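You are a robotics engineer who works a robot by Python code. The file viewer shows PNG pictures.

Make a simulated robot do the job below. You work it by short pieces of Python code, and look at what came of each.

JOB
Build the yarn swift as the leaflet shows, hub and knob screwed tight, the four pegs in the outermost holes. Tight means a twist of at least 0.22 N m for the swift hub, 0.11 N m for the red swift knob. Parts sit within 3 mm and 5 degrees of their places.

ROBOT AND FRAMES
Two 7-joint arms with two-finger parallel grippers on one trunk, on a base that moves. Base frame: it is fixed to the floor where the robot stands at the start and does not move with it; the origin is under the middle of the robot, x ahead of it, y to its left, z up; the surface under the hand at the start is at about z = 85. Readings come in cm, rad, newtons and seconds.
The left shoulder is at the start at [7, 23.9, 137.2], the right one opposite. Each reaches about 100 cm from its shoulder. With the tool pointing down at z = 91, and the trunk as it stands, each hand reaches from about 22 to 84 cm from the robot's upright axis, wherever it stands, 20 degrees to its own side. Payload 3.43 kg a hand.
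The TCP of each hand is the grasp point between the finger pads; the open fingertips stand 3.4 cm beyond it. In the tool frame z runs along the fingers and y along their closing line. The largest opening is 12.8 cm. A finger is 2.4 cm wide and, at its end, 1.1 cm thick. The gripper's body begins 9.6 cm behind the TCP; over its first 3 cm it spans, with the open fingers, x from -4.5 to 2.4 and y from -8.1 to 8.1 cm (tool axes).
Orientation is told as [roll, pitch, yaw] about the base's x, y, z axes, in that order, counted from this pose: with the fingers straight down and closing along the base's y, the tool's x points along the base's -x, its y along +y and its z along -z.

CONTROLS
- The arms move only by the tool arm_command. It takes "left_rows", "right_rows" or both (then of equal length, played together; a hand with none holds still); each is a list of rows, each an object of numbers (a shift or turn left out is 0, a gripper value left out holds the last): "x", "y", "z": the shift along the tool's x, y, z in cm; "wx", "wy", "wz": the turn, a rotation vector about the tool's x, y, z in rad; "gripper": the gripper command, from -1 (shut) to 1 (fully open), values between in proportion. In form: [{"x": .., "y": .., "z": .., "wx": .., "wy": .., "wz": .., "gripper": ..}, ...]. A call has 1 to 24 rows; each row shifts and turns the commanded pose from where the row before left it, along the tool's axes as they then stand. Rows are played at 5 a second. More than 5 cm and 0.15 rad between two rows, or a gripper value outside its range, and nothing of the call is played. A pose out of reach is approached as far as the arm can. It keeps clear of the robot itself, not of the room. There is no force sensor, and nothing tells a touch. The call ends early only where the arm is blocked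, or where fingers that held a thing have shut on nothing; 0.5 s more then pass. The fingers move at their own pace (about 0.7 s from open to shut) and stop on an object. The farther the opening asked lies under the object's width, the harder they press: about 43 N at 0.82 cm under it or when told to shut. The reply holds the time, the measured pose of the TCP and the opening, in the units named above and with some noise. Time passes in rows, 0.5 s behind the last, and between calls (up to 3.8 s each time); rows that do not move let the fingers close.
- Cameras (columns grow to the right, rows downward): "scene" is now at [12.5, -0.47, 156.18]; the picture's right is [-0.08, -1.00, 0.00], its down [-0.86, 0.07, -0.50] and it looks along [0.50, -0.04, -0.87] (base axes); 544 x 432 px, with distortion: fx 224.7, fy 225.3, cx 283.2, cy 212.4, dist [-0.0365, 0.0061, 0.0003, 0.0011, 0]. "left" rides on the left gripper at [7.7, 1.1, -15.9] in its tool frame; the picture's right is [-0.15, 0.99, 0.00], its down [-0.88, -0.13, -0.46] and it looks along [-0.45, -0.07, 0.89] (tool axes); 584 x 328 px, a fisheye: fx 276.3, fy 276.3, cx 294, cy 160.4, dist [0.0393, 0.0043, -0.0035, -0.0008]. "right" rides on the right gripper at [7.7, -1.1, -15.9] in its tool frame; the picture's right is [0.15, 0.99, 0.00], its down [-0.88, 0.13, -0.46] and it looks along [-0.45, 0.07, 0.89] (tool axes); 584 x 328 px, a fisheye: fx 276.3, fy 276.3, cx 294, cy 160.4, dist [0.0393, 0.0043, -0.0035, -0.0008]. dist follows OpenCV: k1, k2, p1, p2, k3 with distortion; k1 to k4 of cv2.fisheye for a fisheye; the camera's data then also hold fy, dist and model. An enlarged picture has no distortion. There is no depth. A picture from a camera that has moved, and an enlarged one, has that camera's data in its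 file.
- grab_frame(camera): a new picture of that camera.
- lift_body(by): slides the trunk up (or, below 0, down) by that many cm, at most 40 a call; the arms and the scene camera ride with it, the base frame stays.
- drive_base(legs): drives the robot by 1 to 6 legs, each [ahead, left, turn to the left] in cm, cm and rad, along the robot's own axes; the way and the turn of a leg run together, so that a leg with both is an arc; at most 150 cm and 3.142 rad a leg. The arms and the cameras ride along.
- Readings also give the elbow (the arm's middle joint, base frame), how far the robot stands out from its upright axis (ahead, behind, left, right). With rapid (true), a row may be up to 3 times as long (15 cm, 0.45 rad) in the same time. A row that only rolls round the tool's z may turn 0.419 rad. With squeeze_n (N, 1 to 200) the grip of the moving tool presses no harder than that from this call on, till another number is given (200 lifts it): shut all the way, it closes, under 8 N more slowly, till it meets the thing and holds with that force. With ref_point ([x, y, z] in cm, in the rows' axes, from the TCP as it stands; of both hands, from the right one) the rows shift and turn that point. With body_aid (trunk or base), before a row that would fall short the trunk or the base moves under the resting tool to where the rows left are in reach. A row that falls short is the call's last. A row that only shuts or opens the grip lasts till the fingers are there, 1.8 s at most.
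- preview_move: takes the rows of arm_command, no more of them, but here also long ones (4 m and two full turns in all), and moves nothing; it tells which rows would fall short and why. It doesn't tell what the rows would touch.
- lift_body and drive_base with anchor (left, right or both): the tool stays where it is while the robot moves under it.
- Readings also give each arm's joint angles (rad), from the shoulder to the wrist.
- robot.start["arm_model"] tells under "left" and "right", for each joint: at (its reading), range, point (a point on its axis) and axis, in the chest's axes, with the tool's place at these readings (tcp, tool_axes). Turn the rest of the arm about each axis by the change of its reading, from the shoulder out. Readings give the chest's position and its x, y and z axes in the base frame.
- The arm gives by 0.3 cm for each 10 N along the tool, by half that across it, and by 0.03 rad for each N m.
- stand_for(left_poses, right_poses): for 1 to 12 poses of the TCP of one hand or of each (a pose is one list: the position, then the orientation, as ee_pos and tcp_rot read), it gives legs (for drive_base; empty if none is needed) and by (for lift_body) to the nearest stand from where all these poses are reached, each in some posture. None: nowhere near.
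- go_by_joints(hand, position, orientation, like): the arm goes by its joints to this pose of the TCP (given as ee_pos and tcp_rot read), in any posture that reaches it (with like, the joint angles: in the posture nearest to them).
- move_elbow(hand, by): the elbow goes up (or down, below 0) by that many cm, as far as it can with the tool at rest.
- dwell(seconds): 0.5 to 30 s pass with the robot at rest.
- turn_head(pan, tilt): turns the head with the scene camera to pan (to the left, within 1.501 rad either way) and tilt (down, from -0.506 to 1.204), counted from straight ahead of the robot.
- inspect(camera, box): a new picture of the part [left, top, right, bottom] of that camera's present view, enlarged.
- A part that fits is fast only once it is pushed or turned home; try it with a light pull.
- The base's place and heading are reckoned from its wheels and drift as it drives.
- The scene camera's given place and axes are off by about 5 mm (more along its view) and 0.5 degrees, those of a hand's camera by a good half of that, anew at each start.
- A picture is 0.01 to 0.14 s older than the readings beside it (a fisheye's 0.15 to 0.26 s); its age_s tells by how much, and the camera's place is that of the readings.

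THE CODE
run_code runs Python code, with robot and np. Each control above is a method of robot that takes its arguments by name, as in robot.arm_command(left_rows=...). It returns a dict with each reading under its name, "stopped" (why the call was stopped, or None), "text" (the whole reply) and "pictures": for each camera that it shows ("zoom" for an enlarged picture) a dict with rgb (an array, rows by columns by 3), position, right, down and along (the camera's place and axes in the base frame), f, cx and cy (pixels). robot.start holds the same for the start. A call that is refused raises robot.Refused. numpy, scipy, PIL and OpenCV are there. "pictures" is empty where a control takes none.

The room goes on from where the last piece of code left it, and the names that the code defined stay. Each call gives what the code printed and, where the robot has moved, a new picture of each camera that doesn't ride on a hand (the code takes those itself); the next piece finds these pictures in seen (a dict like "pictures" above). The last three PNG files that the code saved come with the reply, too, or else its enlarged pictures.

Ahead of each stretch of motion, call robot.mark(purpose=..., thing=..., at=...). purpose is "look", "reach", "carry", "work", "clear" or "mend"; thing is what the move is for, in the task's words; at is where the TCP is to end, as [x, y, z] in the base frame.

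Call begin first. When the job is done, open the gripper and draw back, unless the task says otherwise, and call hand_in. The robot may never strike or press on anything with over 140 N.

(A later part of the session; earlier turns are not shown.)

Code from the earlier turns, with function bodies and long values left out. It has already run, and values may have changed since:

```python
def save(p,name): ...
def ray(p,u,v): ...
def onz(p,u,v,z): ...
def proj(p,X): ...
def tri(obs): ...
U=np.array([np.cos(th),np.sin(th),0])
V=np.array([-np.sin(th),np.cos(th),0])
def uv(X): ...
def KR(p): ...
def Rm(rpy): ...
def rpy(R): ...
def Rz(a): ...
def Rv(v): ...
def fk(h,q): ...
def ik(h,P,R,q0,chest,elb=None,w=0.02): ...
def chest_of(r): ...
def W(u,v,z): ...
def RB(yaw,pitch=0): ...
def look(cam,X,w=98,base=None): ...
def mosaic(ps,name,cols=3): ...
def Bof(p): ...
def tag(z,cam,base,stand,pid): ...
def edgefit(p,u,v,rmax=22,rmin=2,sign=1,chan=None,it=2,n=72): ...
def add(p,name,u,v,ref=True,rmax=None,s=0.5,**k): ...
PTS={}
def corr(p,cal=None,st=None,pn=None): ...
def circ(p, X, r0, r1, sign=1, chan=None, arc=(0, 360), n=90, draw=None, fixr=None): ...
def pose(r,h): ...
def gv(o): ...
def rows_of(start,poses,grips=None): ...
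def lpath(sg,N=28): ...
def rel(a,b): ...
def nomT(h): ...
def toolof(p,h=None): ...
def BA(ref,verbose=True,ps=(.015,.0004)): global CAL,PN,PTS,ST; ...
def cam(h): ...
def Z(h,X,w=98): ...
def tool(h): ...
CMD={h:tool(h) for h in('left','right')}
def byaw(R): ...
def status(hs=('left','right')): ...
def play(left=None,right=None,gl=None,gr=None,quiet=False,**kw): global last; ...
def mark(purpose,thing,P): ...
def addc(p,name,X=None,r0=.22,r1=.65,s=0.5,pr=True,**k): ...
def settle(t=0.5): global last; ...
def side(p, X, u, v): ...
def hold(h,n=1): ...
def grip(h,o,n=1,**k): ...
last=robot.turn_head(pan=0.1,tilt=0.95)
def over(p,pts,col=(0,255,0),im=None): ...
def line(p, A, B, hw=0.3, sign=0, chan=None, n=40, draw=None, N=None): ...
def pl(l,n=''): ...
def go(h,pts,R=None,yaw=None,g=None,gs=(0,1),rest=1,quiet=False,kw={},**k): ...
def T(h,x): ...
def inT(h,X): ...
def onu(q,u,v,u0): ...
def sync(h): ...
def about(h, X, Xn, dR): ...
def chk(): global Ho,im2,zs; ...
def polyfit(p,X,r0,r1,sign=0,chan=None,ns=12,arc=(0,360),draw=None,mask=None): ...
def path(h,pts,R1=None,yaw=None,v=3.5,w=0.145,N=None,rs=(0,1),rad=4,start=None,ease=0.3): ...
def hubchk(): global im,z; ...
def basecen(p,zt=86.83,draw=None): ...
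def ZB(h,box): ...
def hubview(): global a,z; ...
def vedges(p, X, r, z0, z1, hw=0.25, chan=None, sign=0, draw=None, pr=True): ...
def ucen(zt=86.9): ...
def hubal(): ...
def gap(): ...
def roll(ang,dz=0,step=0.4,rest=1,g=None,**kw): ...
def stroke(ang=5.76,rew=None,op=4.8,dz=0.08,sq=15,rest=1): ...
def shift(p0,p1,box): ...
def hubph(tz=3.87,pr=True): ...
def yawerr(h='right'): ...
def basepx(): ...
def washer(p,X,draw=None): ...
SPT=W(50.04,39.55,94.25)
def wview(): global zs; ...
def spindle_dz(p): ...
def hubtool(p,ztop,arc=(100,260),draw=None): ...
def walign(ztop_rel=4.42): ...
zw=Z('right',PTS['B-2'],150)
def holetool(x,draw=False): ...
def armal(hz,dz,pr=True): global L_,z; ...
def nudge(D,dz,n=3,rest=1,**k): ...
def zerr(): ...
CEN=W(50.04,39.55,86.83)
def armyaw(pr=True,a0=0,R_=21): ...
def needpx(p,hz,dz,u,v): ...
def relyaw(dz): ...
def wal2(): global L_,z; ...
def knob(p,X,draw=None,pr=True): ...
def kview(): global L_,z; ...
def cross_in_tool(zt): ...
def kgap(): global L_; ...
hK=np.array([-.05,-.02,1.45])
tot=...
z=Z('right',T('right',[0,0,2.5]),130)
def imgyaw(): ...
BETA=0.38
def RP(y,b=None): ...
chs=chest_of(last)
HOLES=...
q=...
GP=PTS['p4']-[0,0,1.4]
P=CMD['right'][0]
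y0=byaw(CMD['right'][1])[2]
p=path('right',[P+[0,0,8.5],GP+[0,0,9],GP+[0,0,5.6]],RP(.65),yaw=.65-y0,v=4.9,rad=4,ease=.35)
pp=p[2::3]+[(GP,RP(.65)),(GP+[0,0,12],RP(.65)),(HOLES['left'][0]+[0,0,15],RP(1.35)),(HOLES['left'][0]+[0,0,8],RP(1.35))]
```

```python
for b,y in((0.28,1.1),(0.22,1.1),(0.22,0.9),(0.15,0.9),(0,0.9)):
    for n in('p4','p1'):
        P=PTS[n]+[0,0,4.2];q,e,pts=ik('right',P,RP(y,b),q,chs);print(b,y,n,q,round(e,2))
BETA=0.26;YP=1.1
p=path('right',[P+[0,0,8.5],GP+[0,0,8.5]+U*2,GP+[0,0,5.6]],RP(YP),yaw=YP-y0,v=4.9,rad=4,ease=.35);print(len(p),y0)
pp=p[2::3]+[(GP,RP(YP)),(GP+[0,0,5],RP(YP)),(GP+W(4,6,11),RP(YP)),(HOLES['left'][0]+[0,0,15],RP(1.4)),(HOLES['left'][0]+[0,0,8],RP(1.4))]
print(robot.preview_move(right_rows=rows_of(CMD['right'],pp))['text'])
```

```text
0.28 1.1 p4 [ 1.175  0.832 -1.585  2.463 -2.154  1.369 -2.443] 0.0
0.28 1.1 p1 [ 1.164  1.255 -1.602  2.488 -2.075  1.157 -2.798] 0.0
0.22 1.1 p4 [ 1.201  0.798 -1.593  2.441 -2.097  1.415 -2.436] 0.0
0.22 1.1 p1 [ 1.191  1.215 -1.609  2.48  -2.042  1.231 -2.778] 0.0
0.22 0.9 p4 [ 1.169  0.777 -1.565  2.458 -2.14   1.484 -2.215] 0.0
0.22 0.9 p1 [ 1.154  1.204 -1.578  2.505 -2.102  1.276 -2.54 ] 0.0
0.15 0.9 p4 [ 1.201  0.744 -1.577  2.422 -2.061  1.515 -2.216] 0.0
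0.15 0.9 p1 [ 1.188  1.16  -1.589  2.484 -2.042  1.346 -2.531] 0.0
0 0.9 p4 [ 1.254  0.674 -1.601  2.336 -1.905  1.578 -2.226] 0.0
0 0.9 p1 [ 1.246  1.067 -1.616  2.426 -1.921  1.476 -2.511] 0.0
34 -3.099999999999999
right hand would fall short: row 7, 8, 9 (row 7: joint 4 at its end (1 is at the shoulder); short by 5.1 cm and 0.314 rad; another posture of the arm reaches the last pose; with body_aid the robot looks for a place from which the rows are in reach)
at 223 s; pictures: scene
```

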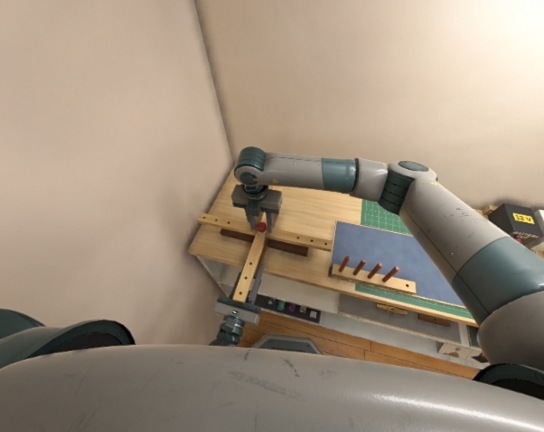

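```python
P=CMD['right'][0];GP=PTS['p4']+W(.03,.05,-1.3)
p=path('right',[P+[0,0,8.5],GP+[0,0,8.5]+U*2,GP+[0,0,5.6]],RP(YP),yaw=YP-y0,v=4.9,w=.149,rad=4,ease=.35);print(len(p),y0)
pp=p[2::3]+[(GP,RP(YP)),(GP+[0,0,5],RP(YP)),(GP+W(4,6,11),RP(YP)),(HOLES['left'][0]+[0,0,15],RP(1.4)),(HOLES['left'][0]+[0,0,8],RP(1.4))]
t=robot.preview_move(right_rows=rows_of(CMD['right'],pp))['text'];print(t)
if t.startswith('every'):
    mark('reach','first peg',GP)
    play(right=p+p[-1:],gr=[None]*(len(p)-11)+list(np.linspace(4.2,3.0,4))+[None]*8)
    zs=[Z('right',PTS['p4']-[0,0,3],150),Z('left',PTS['p4']-[0,0,1],110),Z('scene',PTS['p4'],60)]
    mosaic([over(z,[PTS['p4'],PTS['p3']]) for z in zs],'a.png')
```

```text
33 -3.099999999999999
every row is in reach
TEXT ["right joints allow a turn about the tool's z of: [3.491, -2.618]"]
TEXT ["right joints allow a turn about the tool's z of: [5.76, -1.222]"]
right uvz [ 44.457  12.281 101.771] ypr [-0.003 -0.254  1.098] | err [-0.131  0.05  -0.092] [-6.3 -0.1 -2.8] | open 2.98 
   q [1.545, 0.744, -2.025, 2.473, -2.175, 1.141, -2.229] elbow [ 50.4 -23.8 135. ] chest z 137.25
at 231 s; pictures: scene, a.png
```

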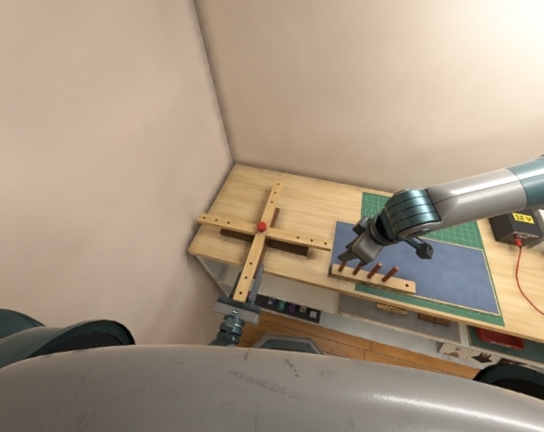

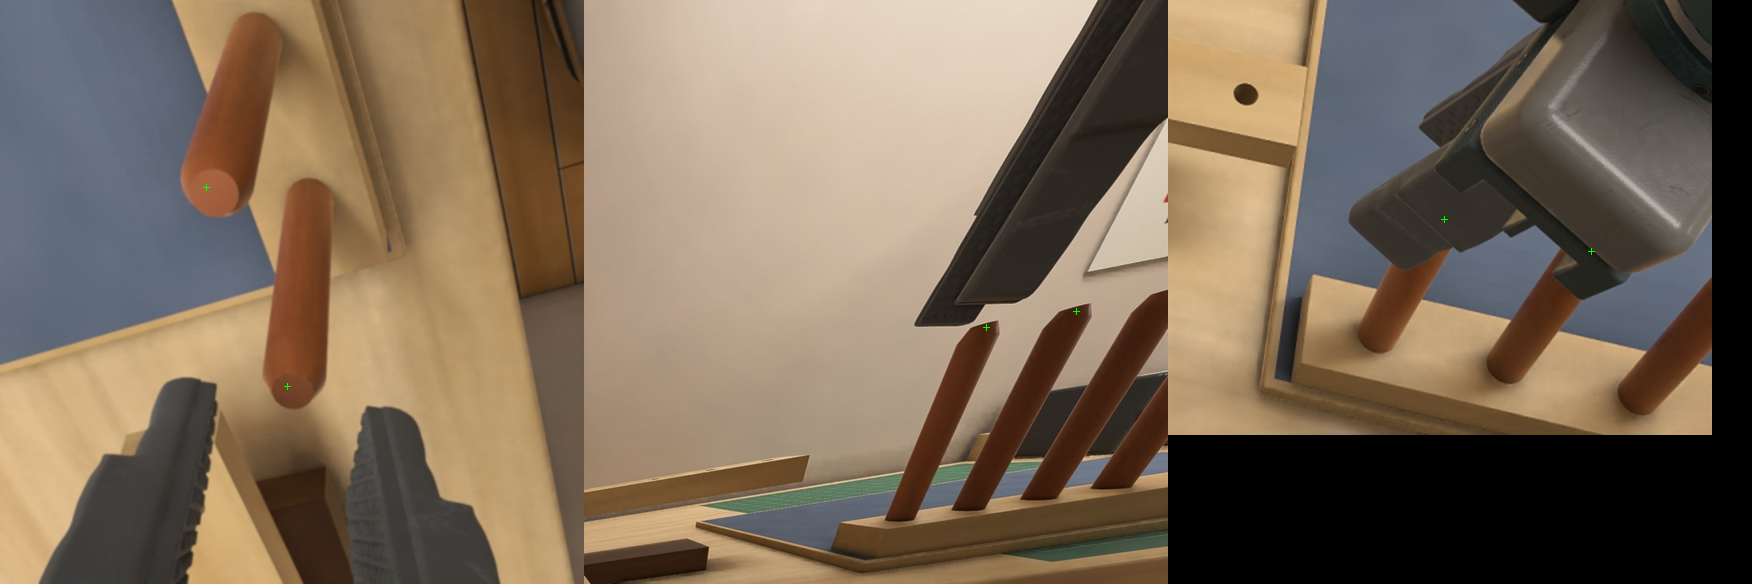

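```python
X=onz(corr(zs[0]),292,391,PTS['p4'][2]);d=X-tool('right')[0];print(uv(d));d[2]=0
print(uv(onz(corr(zs[0]),215,193,PTS['p3'][2])-X))
P=CMD['right'][0]
go('right',[P+0.6*d-[0,0,5.6]],v=2.2,rest=1)
def pegaxis(p,X,s0,s1,r=0.69,draw=None,hw=.35,pr=True):
    # silhouette of the peg (vertical through X) between heights X.z+s0 and X.z+s1; returns axis points
    o=corr(p)['position'];n=np.array(X)-o;n[2]=0;D=np.linalg.norm(n);n/=D;Rr=np.cross(n,[0,0,1]);E=[]
    for s in(-1,1):
        l=line(p,X+[0,0,s0]+Rr*r*s,X+[0,0,s1]+Rr*r*s,hw=hw,N=Rr*s,chan=[0,1,0],sign=1,draw=draw);E.append(l)
    A=[(E[0][k]+E[1][k])/2 for k in(0,1)];w=[np.linalg.norm(E[0][k]-E[1][k]) for k in(0,1)]
    if pr: print('peg',inT('right',A[0]),inT('right',A[1]),'w',np.round(w,3),E[0][2],E[1][2])
    return A,w
z=Z('right',T('right',[0,0,0])-[0,0,2.5],130);im=z['rgb'].copy();pegaxis(z,tool('right')[0],-4,-8,draw=im)
mosaic([over(z,[tool('right')[0]+[0,0,1.3],tool('right')[0]-[0,0,8.65]],im=im),Z('left',PTS['p4']-[0,0,1],110)],'a.png')
```

```text
[ 0.038  0.057 -4.208]
[-0.041 -4.499  0.001]
TEXT ["right joints allow a turn about the tool's z of: [6.109, -1.222]"]
right uvz [44.508 12.221 96.163] ypr [-0.003 -0.255  1.099] | err [-0.103 -0.044 -0.1  ] [-5.2 -0.1 -2. ] | open 2.98 
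   q [1.431, 0.726, -2.077, 2.396, -2.314, 1.101, -2.227] elbow [ 49.9 -23.6 130.7] chest z 137.23
peg [ 1.009 -0.015  3.871] [ 2.019 -0.016  7.741] w [1.391 1.353] 0.0038 0.0017
at 233 s; pictures: scene, a.png
```

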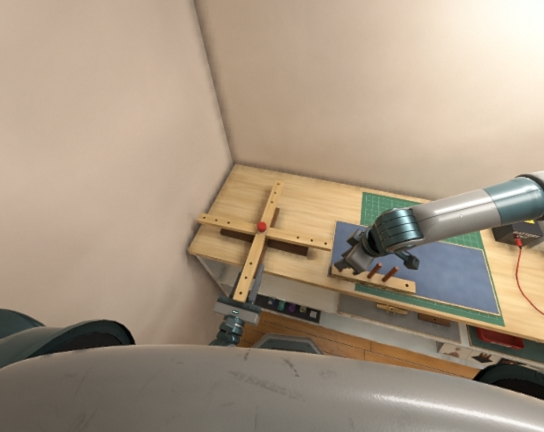

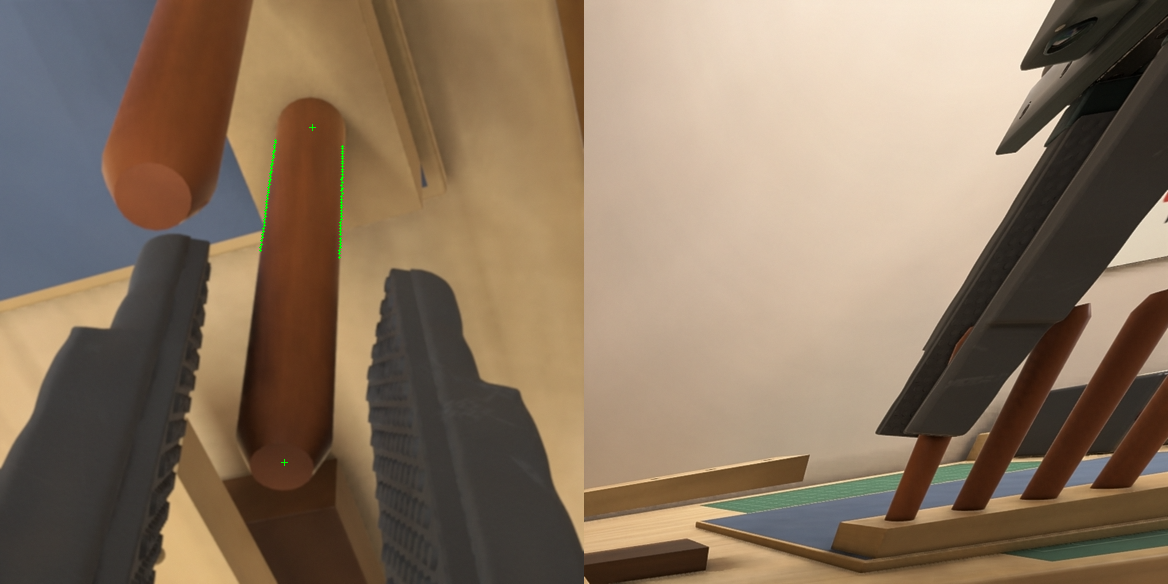

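```python
grip('right',0,squeeze_n=70)
c=proj(corr(cam('right')),tool('right')[0]-[0,0,4])[0];PB_=[int(c[0]-58),max(0,int(c[1]-58)),int(c[0]+58),max(0,int(c[1]-58))+116];print(PB_)
pg0=ZB('right',PB_);Rg0=tool('right')[1]
mark('carry','first peg',HOLES['left'][0]+[0,0,8.6])
P,R=CMD['right']
play(right=[(P+[0,0,x],R) for x in(.1,.25,.45,.75,1.15,1.7,2.4,3.0)])
pg1=ZB('right',PB_);L_=Z('left',PTS['p4']-[0,0,8],70)
mosaic([pg0,pg1,L_],'a.png')
```

```text
TEXT ["right joints allow a turn about the tool's z of: [6.109, -1.222]"]
right uvz [44.489 12.238 96.175] ypr [-0.001 -0.255  1.098] | err [-0.121 -0.026 -0.089] [-4.6  1.1 -2. ] | open 1.26 
   q [1.431, 0.726, -2.075, 2.396, -2.314, 1.101, -2.227] elbow [ 50.1 -23.2 130.7] chest z 137.23
[233, 63, 349, 179]
TEXT ["right joints allow a turn about the tool's z of: [5.934, -1.222]"]
right uvz [44.467 12.298 99.269] ypr [-0.001 -0.254  1.097] | err [-0.143  0.033  0.005] [-5.8  2.  -2.8] | open 1.27 
   q [1.492, 0.738, -2.049, 2.44, -2.239, 1.124, -2.229] elbow [ 50.3 -23.7 133.1] chest z 137.23
at 236 s; pictures: scene, a.png
```

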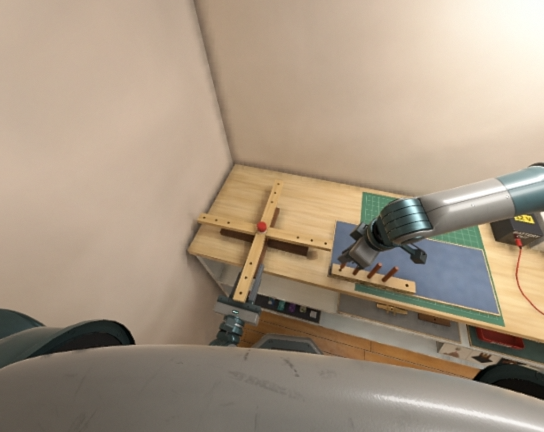

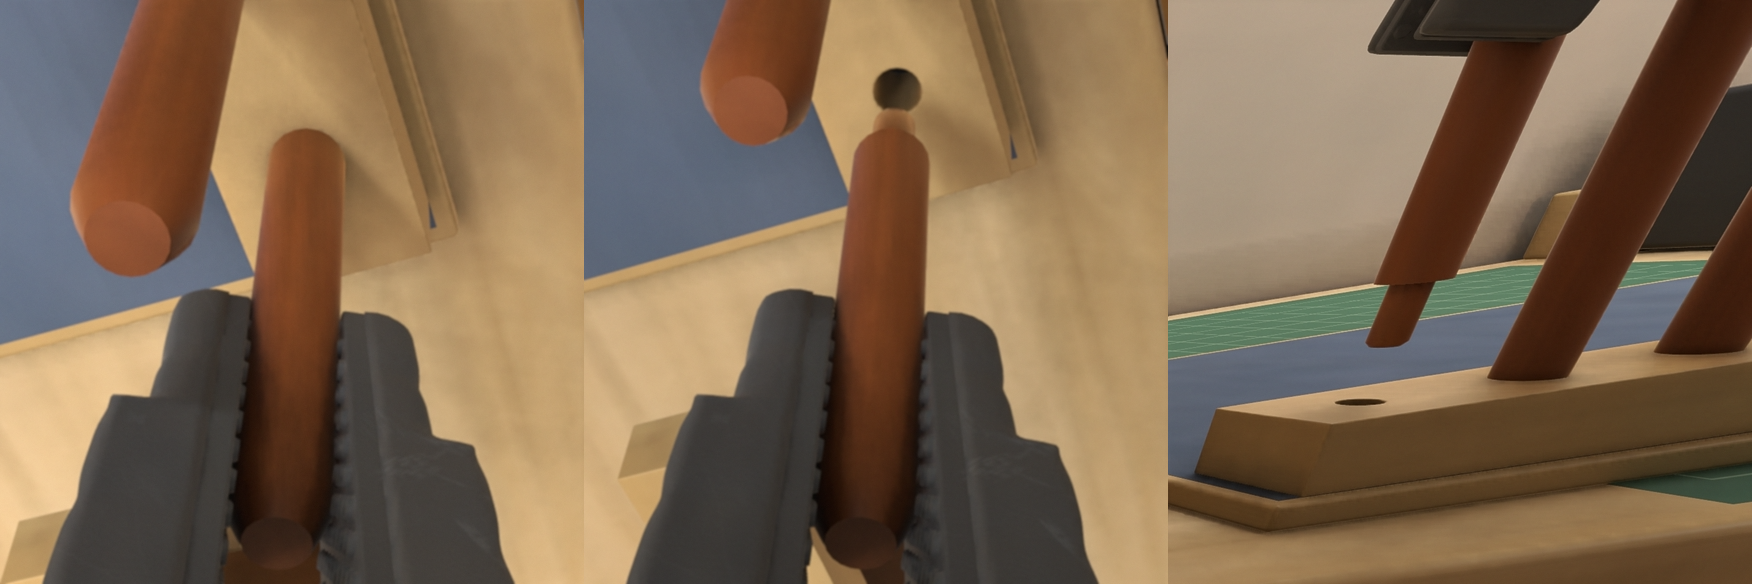

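```python
def pegmodel(p):
    # picture p is taken with the peg still upright in the rack: top and shoulder in the tool frame
    P,R=toolof(p);o=corr(p)['position'];n=P-o;yd=np.degrees(np.arctan2(n[1],n[0]));im=p['rgb'].copy()
    s=circ(p,np.r_[P[:2],87.6],.35,1.05,sign=1,chan=[0,1,0],arc=(yd+95,yd+265),fixr=.685);s=circ(p,s[0],.55,.85,sign=1,chan=[0,1,0],arc=(yd+92,yd+268),fixr=.685,draw=im)
    t=circ(p,np.r_[s[0][:2],97.56],.3,.6,sign=0,fixr=.445,draw=im)
    print('shoulder',uv(s[0]),s[2],'top',uv(t[0]),t[2],'tcp',uv(P))
    return R.T@(s[0]-P),R.T@np.array([0,0,-1.]),im
SH,AX,im=pegmodel(pg0);print(SH,AX)
print([side(L_,PTS['p4'],u-1168,v) for u,v in [(1375,284),(1458,277),(1386,346),(1360,402)]])
def pegpose(X,R,h):  # TCP that puts the shoulder h above the hole X
    return X+[0,0,h]-R@SH
XH,yH=W(49.95,60.45,92.43),1.45
RH=RP(yH);PH=pegpose(XH,RH,3.1);print(uv(PH))
P=CMD['right'][0]
p=path('right',[P+W(1,2,8.5),W(46,30,108.5),PH+W(0,0,4.2),PH],RH,v=4.5,rad=3,ease=.45)
t=robot.preview_move(right_rows=rows_of(CMD['right'],p+[(PH-[0,0,4],RH)]))['text'];print(len(p),t)
print([uv(P+R@(SH+AX*1.6)).round(1) for P,R in p[:8]])
if t.startswith('every'):
    play(right=p+p[-1:])
    def pview():
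        global z,zw
        z=Z('right',T('right',SH+AX*1.5),70);zw=ZB('right',PB_);return [z,zw,Z('left',XH+[0,0,1.5],70),Z('scene',XH+[0,0,1],45)]
    zs=pview();mosaic(zs,'a.png',2)
```

```text
shoulder [44.52  12.223 87.6  ] 0.0038 top [44.522 12.267 97.56 ] 0.0086 tcp [44.489 12.238 96.175]
[ 2.166 -0.024  8.297] [0.253 0.001 0.968]
[array([-0.783, 90.819]), array([ 0.624, 90.822]), array([-0.101, 89.227]), array([-0.136, 87.758])]
[ 49.921  60.414 104.105]
19 every row is in reach
[array([44.8, 12.5, 90. ]), array([45. , 13.1, 92.4]), array([45.5, 14.1, 96. ]), array([45.7, 17.7, 97.7]), array([45.8, 22. , 98. ]), array([45.9, 26.4, 98.2]), array([46.2, 30.7, 98.3]), array([46.7, 35. , 98.3])]
TEXT ["right joints allow a turn about the tool's z of: [5.934, 0.0]"]
right uvz [ 49.908  60.419 103.89 ] ypr [-0.    -0.255  1.444] | err [-0.013  0.005 -0.215] [-5.1  0.4 -5.8] | open 1.27 
   q [1.497, -0.356, -1.789, 1.155, -1.621, 1.119, -2.897] elbow [ 48.9  21.  133.7] chest z 137.15
at 241 s; pictures: scene, a.png
```

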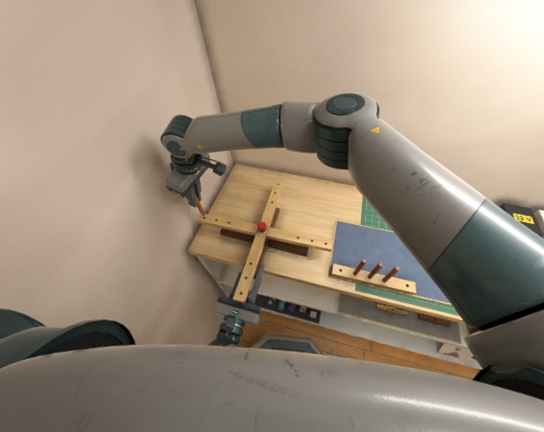

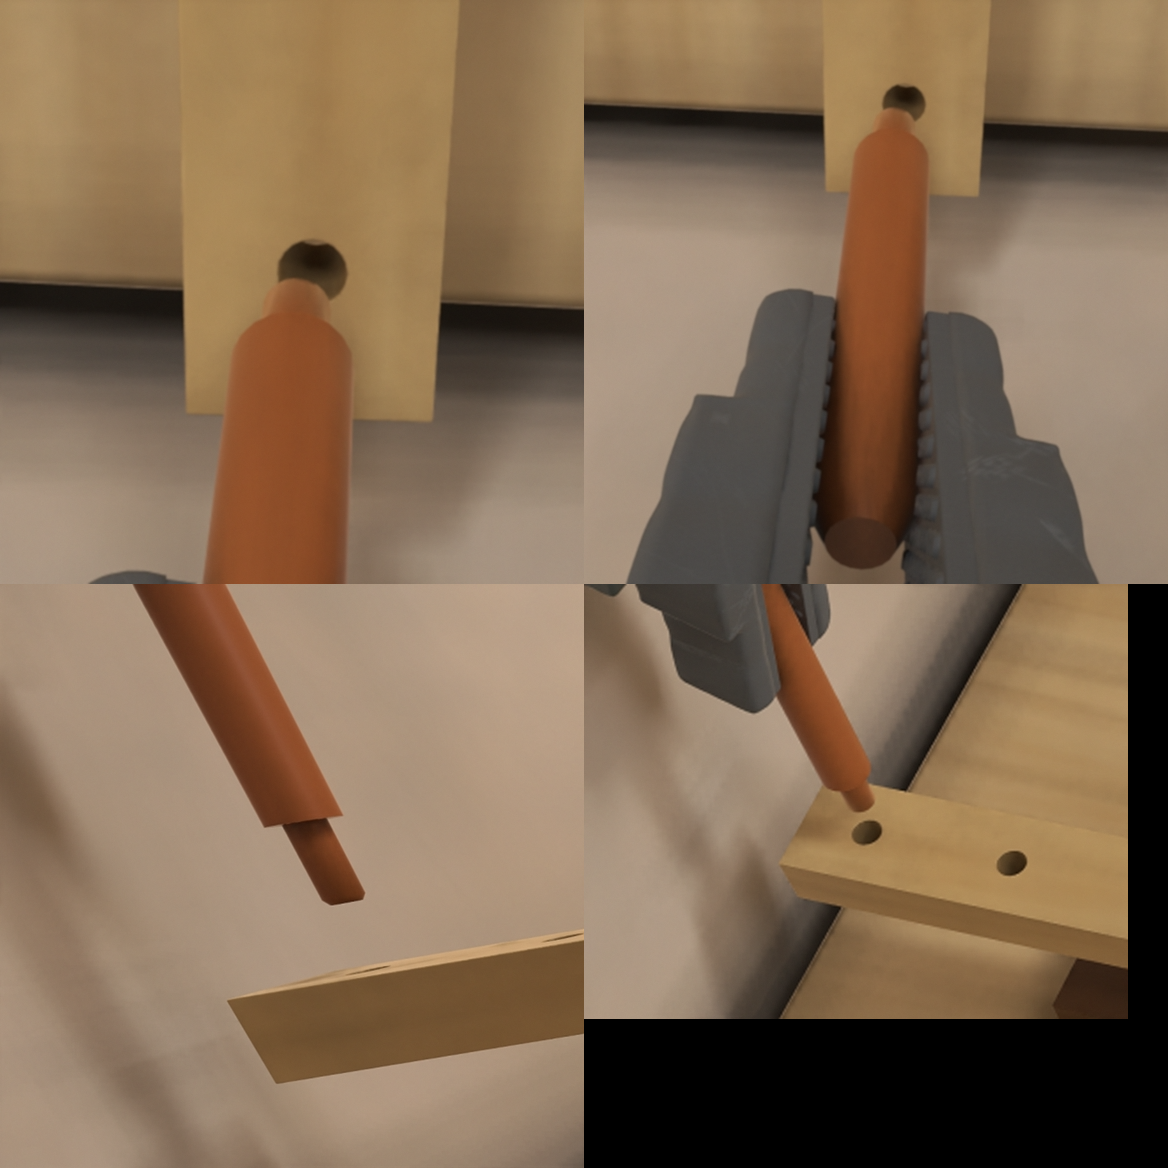

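```python
def pegneed(h,p=None,draw=None):
    # h: shoulder's height above the arm. Offset from shoulder to hole, by the right camera
    p=p or z;S=T('right',SH);o=corr(p)['position'];n=S-o;yd=np.degrees(np.arctan2(n[1],n[0]))
    s=circ(p,S,.55,.85,sign=1,chan=[0,1,0],arc=(yd+92,yd+268),fixr=.685,draw=draw)
    best=None;sp=55 if h<2.3 else 85
    for dx in(0,-.15,.15):
        for dy in(0,-.15,.15):
            f=circ(p,S-[dx,dy,h],.3,.62,sign=1,chan=[0,1,0],arc=(yd+180-sp,yd+180+sp),fixr=.424)
            if best is None or f[2]<best[2]: best=f
    f=circ(p,best[0],.36,.5,sign=1,chan=[0,1,0],arc=(yd+180-sp,yd+180+sp),fixr=.424,draw=draw)
    d=f[0]-s[0];print('shoulder dev',uv(s[0]-S),s[2],'need',uv(d),f[2]);d[2]=0;return d
def pegneed2(h,rad):
    # the same from the arm's side edges and its end; rad: outward direction of that arm
    p=Z('right',T('right',SH+AX*h),80);S=T('right',SH);C=S-[0,0,h];tg=np.cross([0,0,1],rad);im=p['rgb'].copy()
    e=[line(p,C+tg*1.6*s-rad*1.7,C+tg*1.6*s+rad*1.7,hw=.35,draw=im) for s in(-1,1)]
    en=[line(p,C+rad*2+tg*s*1.0,C+rad*2+tg*s*1.4,hw=.35,n=12,draw=im) for s in(-1,1)]
    t=np.mean([((l[0]+l[1])/2-C)@tg for l in e]);r_=[((l[0]+l[1])/2-C)@rad-2 for l in en]
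    print('edges: need',uv(tg*t+rad*np.mean(r_)),'width',round(((e[1][0]+e[1][1]-e[0][0]-e[0][1])/2)@tg,3),np.round(r_,3));return im
sh=side(zs[2],XH,303.5,820.5-584);ho=side(zs[2],XH,369,970-584);print(sh-ho,side(zs[2],XH,346,901-584)-ho)
h=(sh-ho)[1];im=z['rgb'].copy();d=pegneed(h,draw=im);im2=pegneed2(h,V)
n=XH-corr(zs[2])['position'];n[2]=0;n/=np.linalg.norm(n);print('left lateral predicted',-d@np.cross(n,[0,0,1]))
mosaic([im,im2],'a.png')
```

```text
[0.213 2.98 ] [0.222 1.39 ]
shoulder dev [-0.019  0.003  0.   ] 0.0036 need [-0.148  0.24  -2.98 ] 0.0031
edges: need [-0.161  0.216  0.   ] width 3.201 [0.212 0.221]
left lateral predicted 0.28049613655495237
at 241 s; pictures: a.png
```

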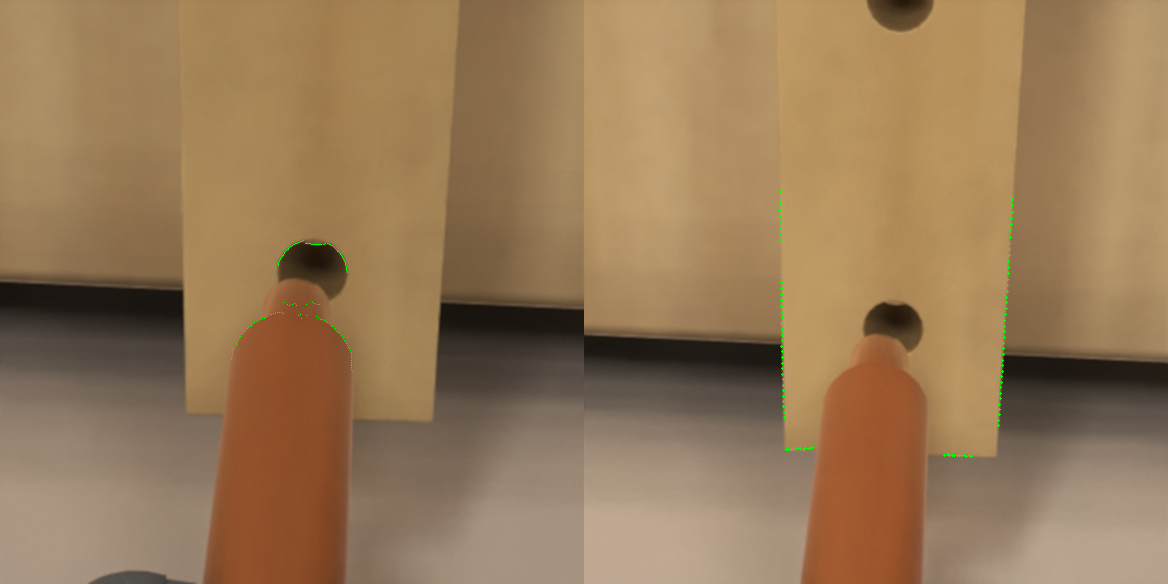

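```python
nudge(W(-.14,.19,0),1.2,n=3,rest=2)
zs=pview();h=2.98-1.2
def lefth(p,X,h0):
    # heights of the shoulder and of the arm's top, and the pin's lateral place, in a left-camera picture
    q=corr(p);n=X-q['position'];n[2]=0;n/=np.linalg.norm(n);Rr=np.cross(n,[0,0,1])
    return n,Rr
im=z['rgb'].copy();d=pegneed(h,draw=im);im2=pegneed2(h,V)
mosaic([im,im2,zs[2],zs[3]],'a.png',2)
```

```text
TEXT ["right joints allow a turn about the tool's z of: [5.934, 0.0]"]
right uvz [ 49.796  60.522 102.585] ypr [-0.002 -0.255  1.444] | err [ 0.015 -0.082 -0.319] [-5.5 -1.6 -6.6] | open 1.27 
   q [1.477, -0.365, -1.803, 1.136, -1.632, 1.107, -2.904] elbow [ 48.5  21.4 133.1] chest z 137.15
shoulder dev [-0.021 -0.     0.   ] 0.0044 need [-0.056  0.078 -1.78 ] 0.0055
edges: need [-0.074  0.062  0.   ] width 3.22 [0.058 0.066]
at 242 s; pictures: scene, a.png
```

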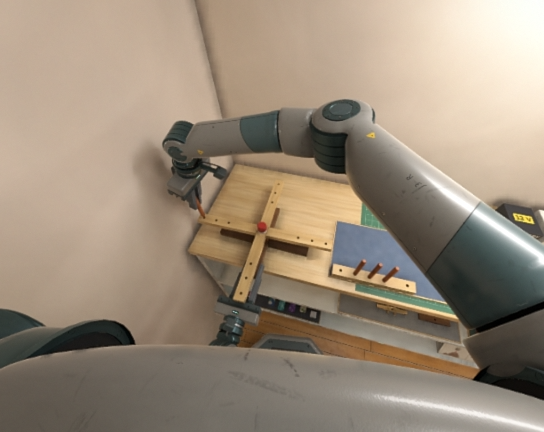

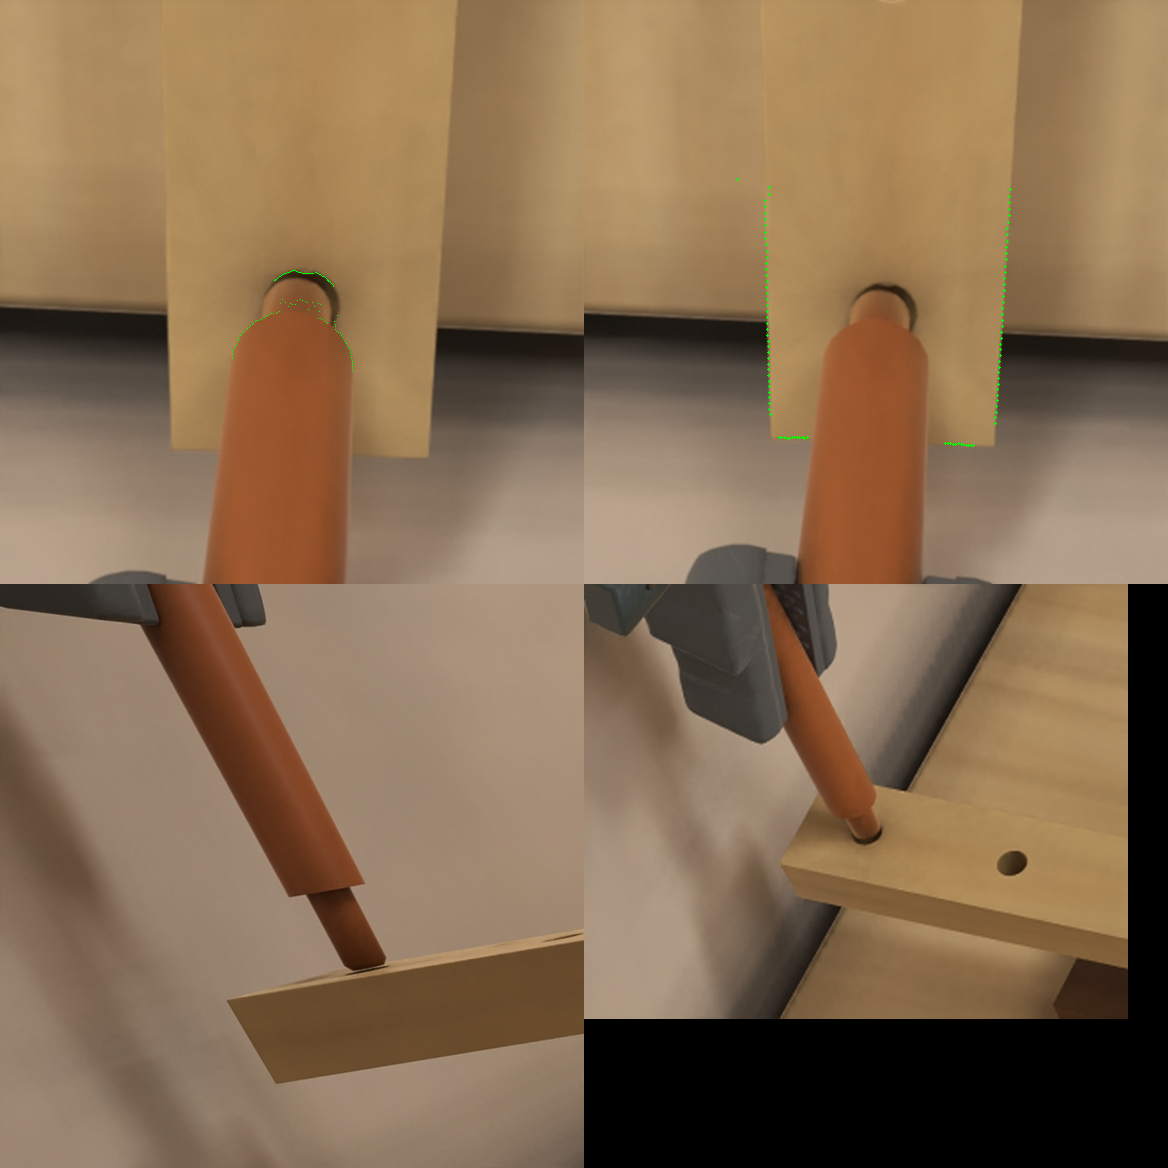

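```python
mark('work','first peg',CMD['right'][0]-[0,0,1.7])
nudge(W(-.05,.02,0),.7,n=3,rest=1)
zs=pview();mosaic(zs,'a.png',2)
```

```text
TEXT ["right joints allow a turn about the tool's z of: [5.934, 0.0]"]
right uvz [ 49.646  60.705 101.95 ] ypr [-0.001 -0.255  1.445] | err [-0.085  0.082 -0.254] [-5.1 -0.8 -5.2] | open 1.27 
   q [1.468, -0.368, -1.81, 1.129, -1.637, 1.1, -2.904] elbow [ 48.2  21.8 132.6] chest z 137.15
at 243 s; pictures: scene, a.png
```

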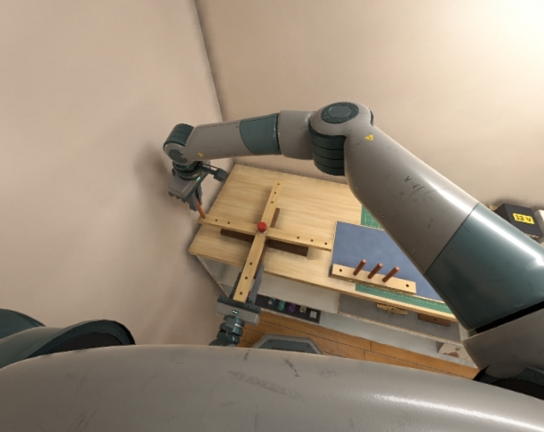

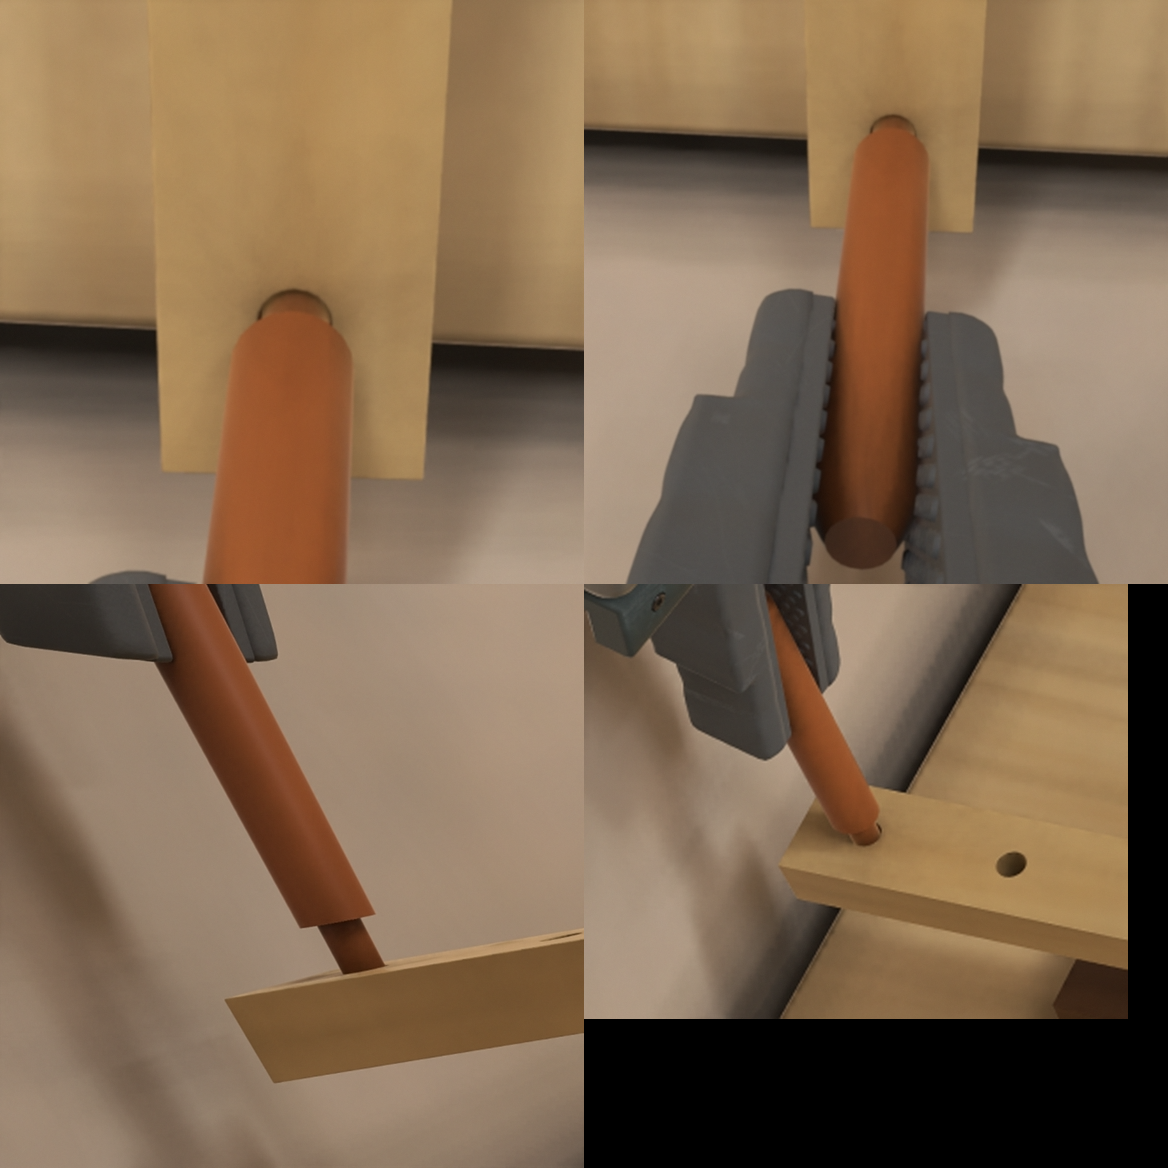

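```python
P,R=CMD['right']
play(right=[(P+W(.03,0,-x),R) for x in(.35,.7,1.05,1.3,1.3)])
zs=pview();mosaic(zs+[cam('left'),Z('left',SPT,70)],'a.png',3)
```

```text
TEXT ["right joints allow a turn about the tool's z of: [5.934, 0.0]"]
right uvz [ 49.676  60.631 100.544] ypr [-0.002 -0.255  1.445] | err [-0.085  0.008 -0.361] [-4.8 -1.7 -5.3] | open 1.27 
   q [1.445, -0.372, -1.824, 1.115, -1.649, 1.084, -2.909] elbow [ 48.2  21.5 131.5] chest z 137.15
at 245 s; pictures: scene, a.png
```

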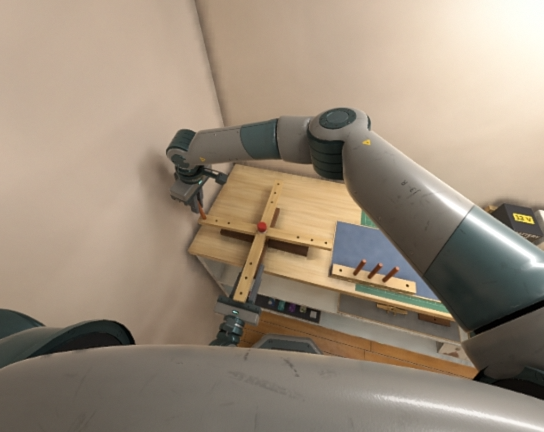

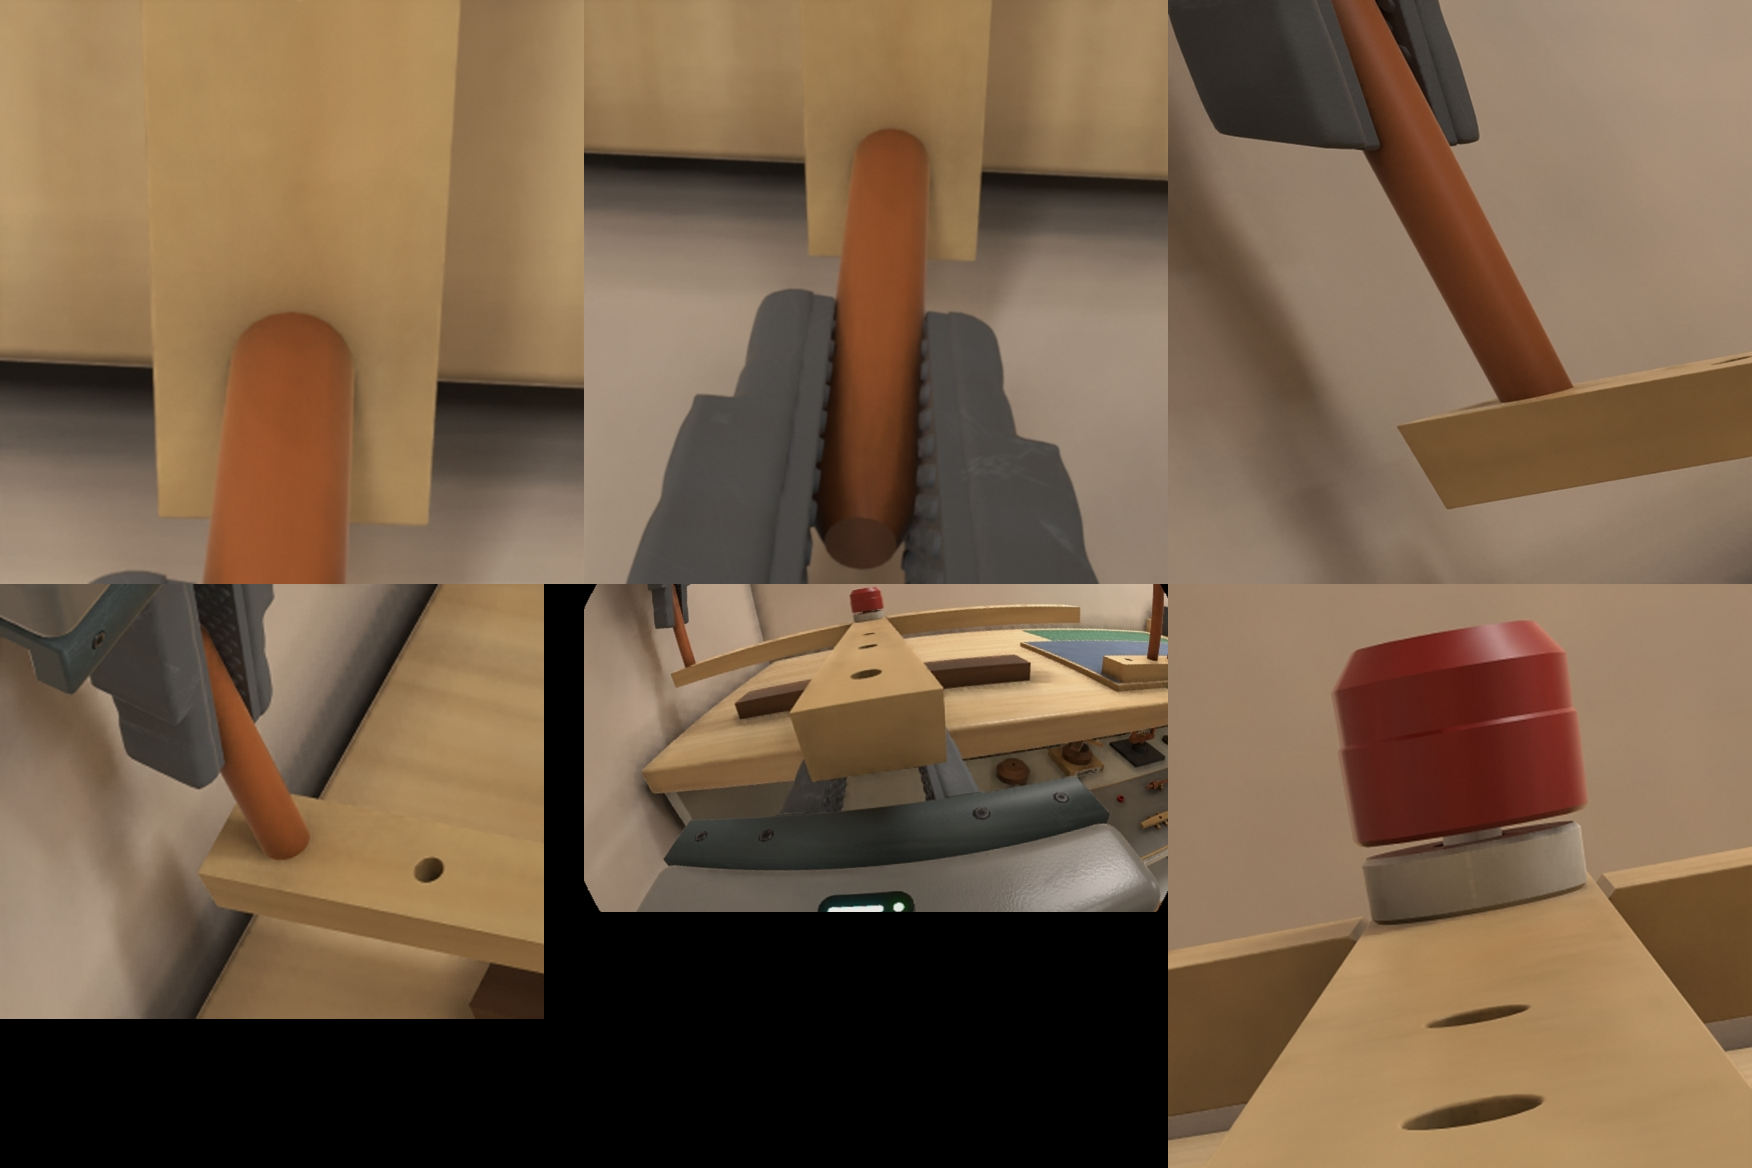

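```python
LBOX=[int(x) for x in np.r_[proj(corr(cam('left')),XH)[0]-30,proj(corr(cam('left')),XH)[0]+30]]
a0=ZB('left',LBOX)
P,R=CMD['right']
play(right=[(P+[0,0,x],R) for x in(.2,.4,.6,.6)])
a1=ZB('left',LBOX);mosaic([a0,a1,Z('left',SPT,70)],'a.png')
```

```text
TEXT ["right joints allow a turn about the tool's z of: [5.934, 0.0]"]
right uvz [ 49.737  60.611 101.208] ypr [-0.001 -0.256  1.444] | err [-0.024 -0.013 -0.297] [-4.4 -0.3 -6.2] | open 1.27 
   q [1.456, -0.37, -1.817, 1.122, -1.644, 1.091, -2.908] elbow [ 48.5  21.4 132. ] chest z 137.14
at 246 s; pictures: scene, a.png
```

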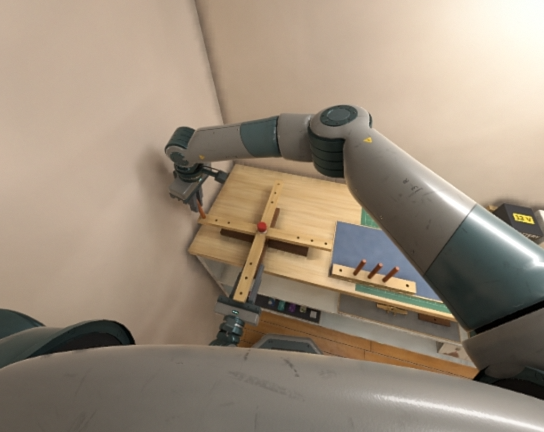

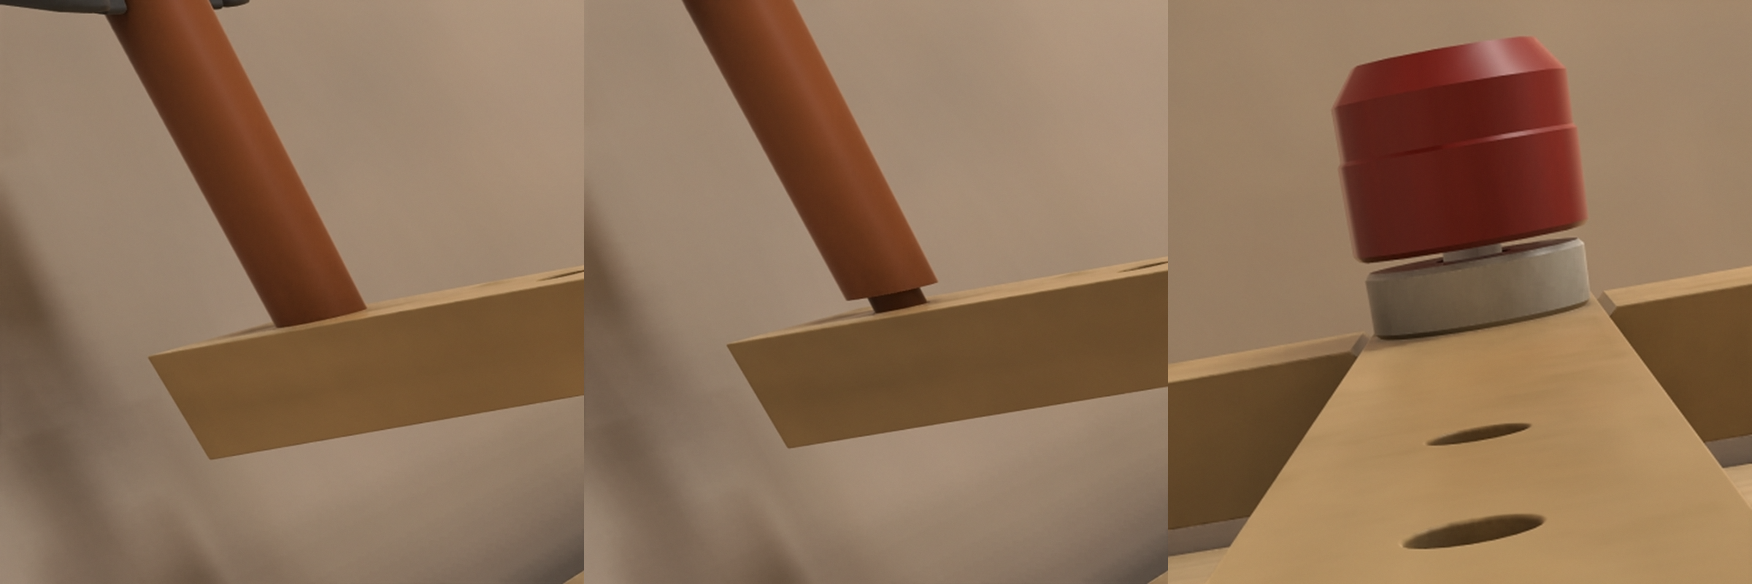

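```python
P,R=CMD['right'];PC=P-[0,0,.32]
play(right=[(PC-[0,0,x],R) for x in(0,.3,.6,.8,.8)])
a2=ZB('left',LBOX);mosaic([a2,Z('left',SPT,70),cam('left')],'a.png');status(['left'])
```

```text
TEXT ["right joints allow a turn about the tool's z of: [5.934, 0.0]"]
right uvz [ 49.756  60.666 100.212] ypr [-0.002 -0.256  1.444] | err [-0.005  0.042 -0.173] [-4.1 -1.7 -6.4] | open 1.27 
   q [1.438, -0.374, -1.827, 1.107, -1.651, 1.08, -2.913] elbow [ 48.4  22.  131.4] chest z 137.15
left uvz [37.099 39.703 86.717] ypr [ 0.029  1.532 -3.122] | err [-0.001  0.243  0.08 ] [-2.1 -1.  -7.6] | open 3.96 
   q [-0.627, 0.129, -0.305, 1.892, 0.529, 0.33, 2.564] elbow [-17.   46.1 100.6] chest z 137.15
at 247 s; pictures: scene, a.png
```

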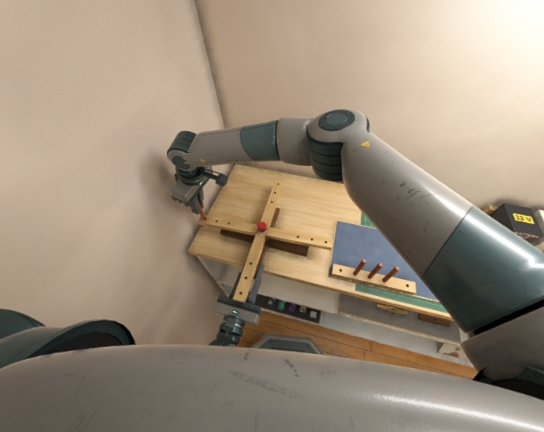

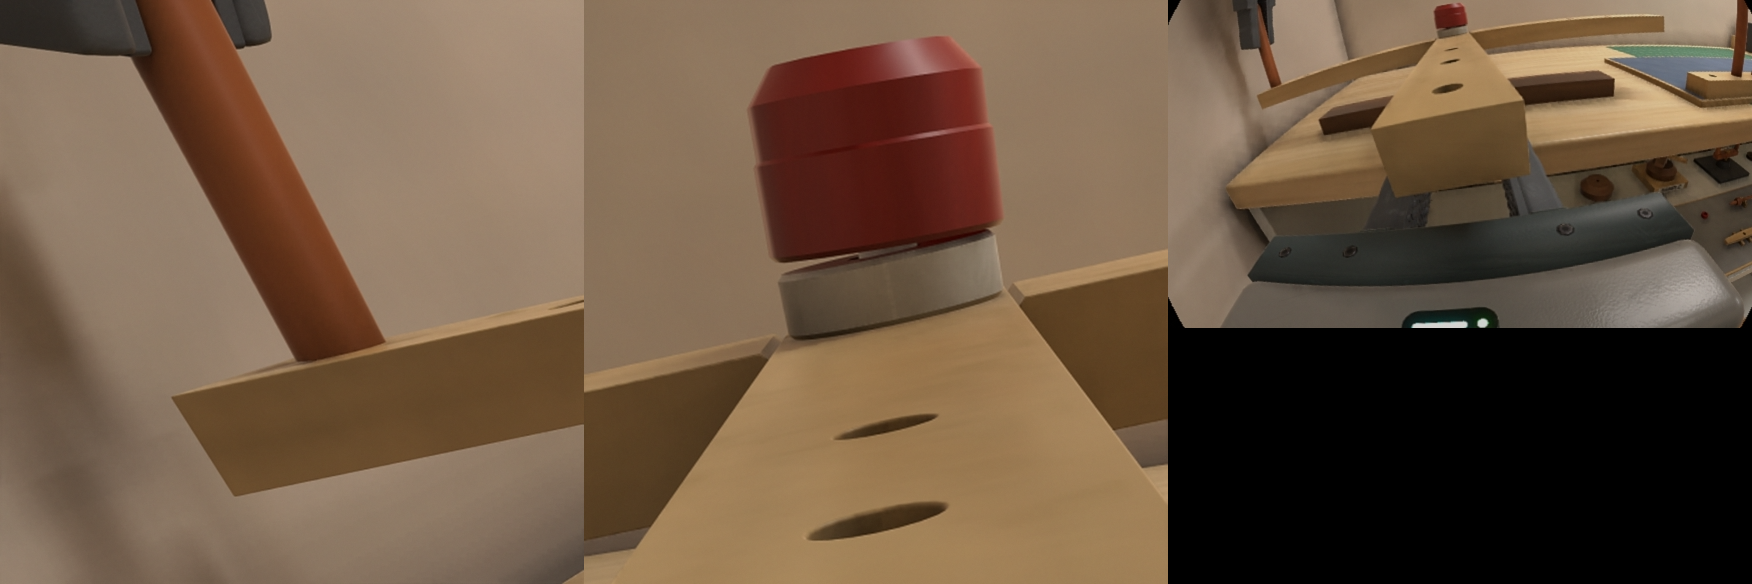

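```python
play(right=[(PC+[0,0,x],R) for x in(-.45,-.15,.1,.3,.3)])
a3=ZB('left',LBOX);mosaic([a1,a3],'a.png');armyaw(a0=np.pi/2)
```

```text
TEXT ["right joints allow a turn about the tool's z of: [5.934, 0.0]"]
right uvz [ 49.857  60.748 101.251] ypr [-0.001 -0.256  1.445] | err [ 0.096  0.124 -0.234] [-4.2 -0.4 -5. ] | open 1.27 
   q [1.454, -0.372, -1.817, 1.117, -1.642, 1.091, -2.911] elbow [ 48.4  21.8 131.6] chest z 137.15
[70.949 39.702 92.43 ] (np.float64(0.845), 0.004)
[29.013 39.427 92.43 ] (np.float64(0.851), 0.0024)
arm yaw 1.5774
at 249 s; pictures: scene, a.png
```

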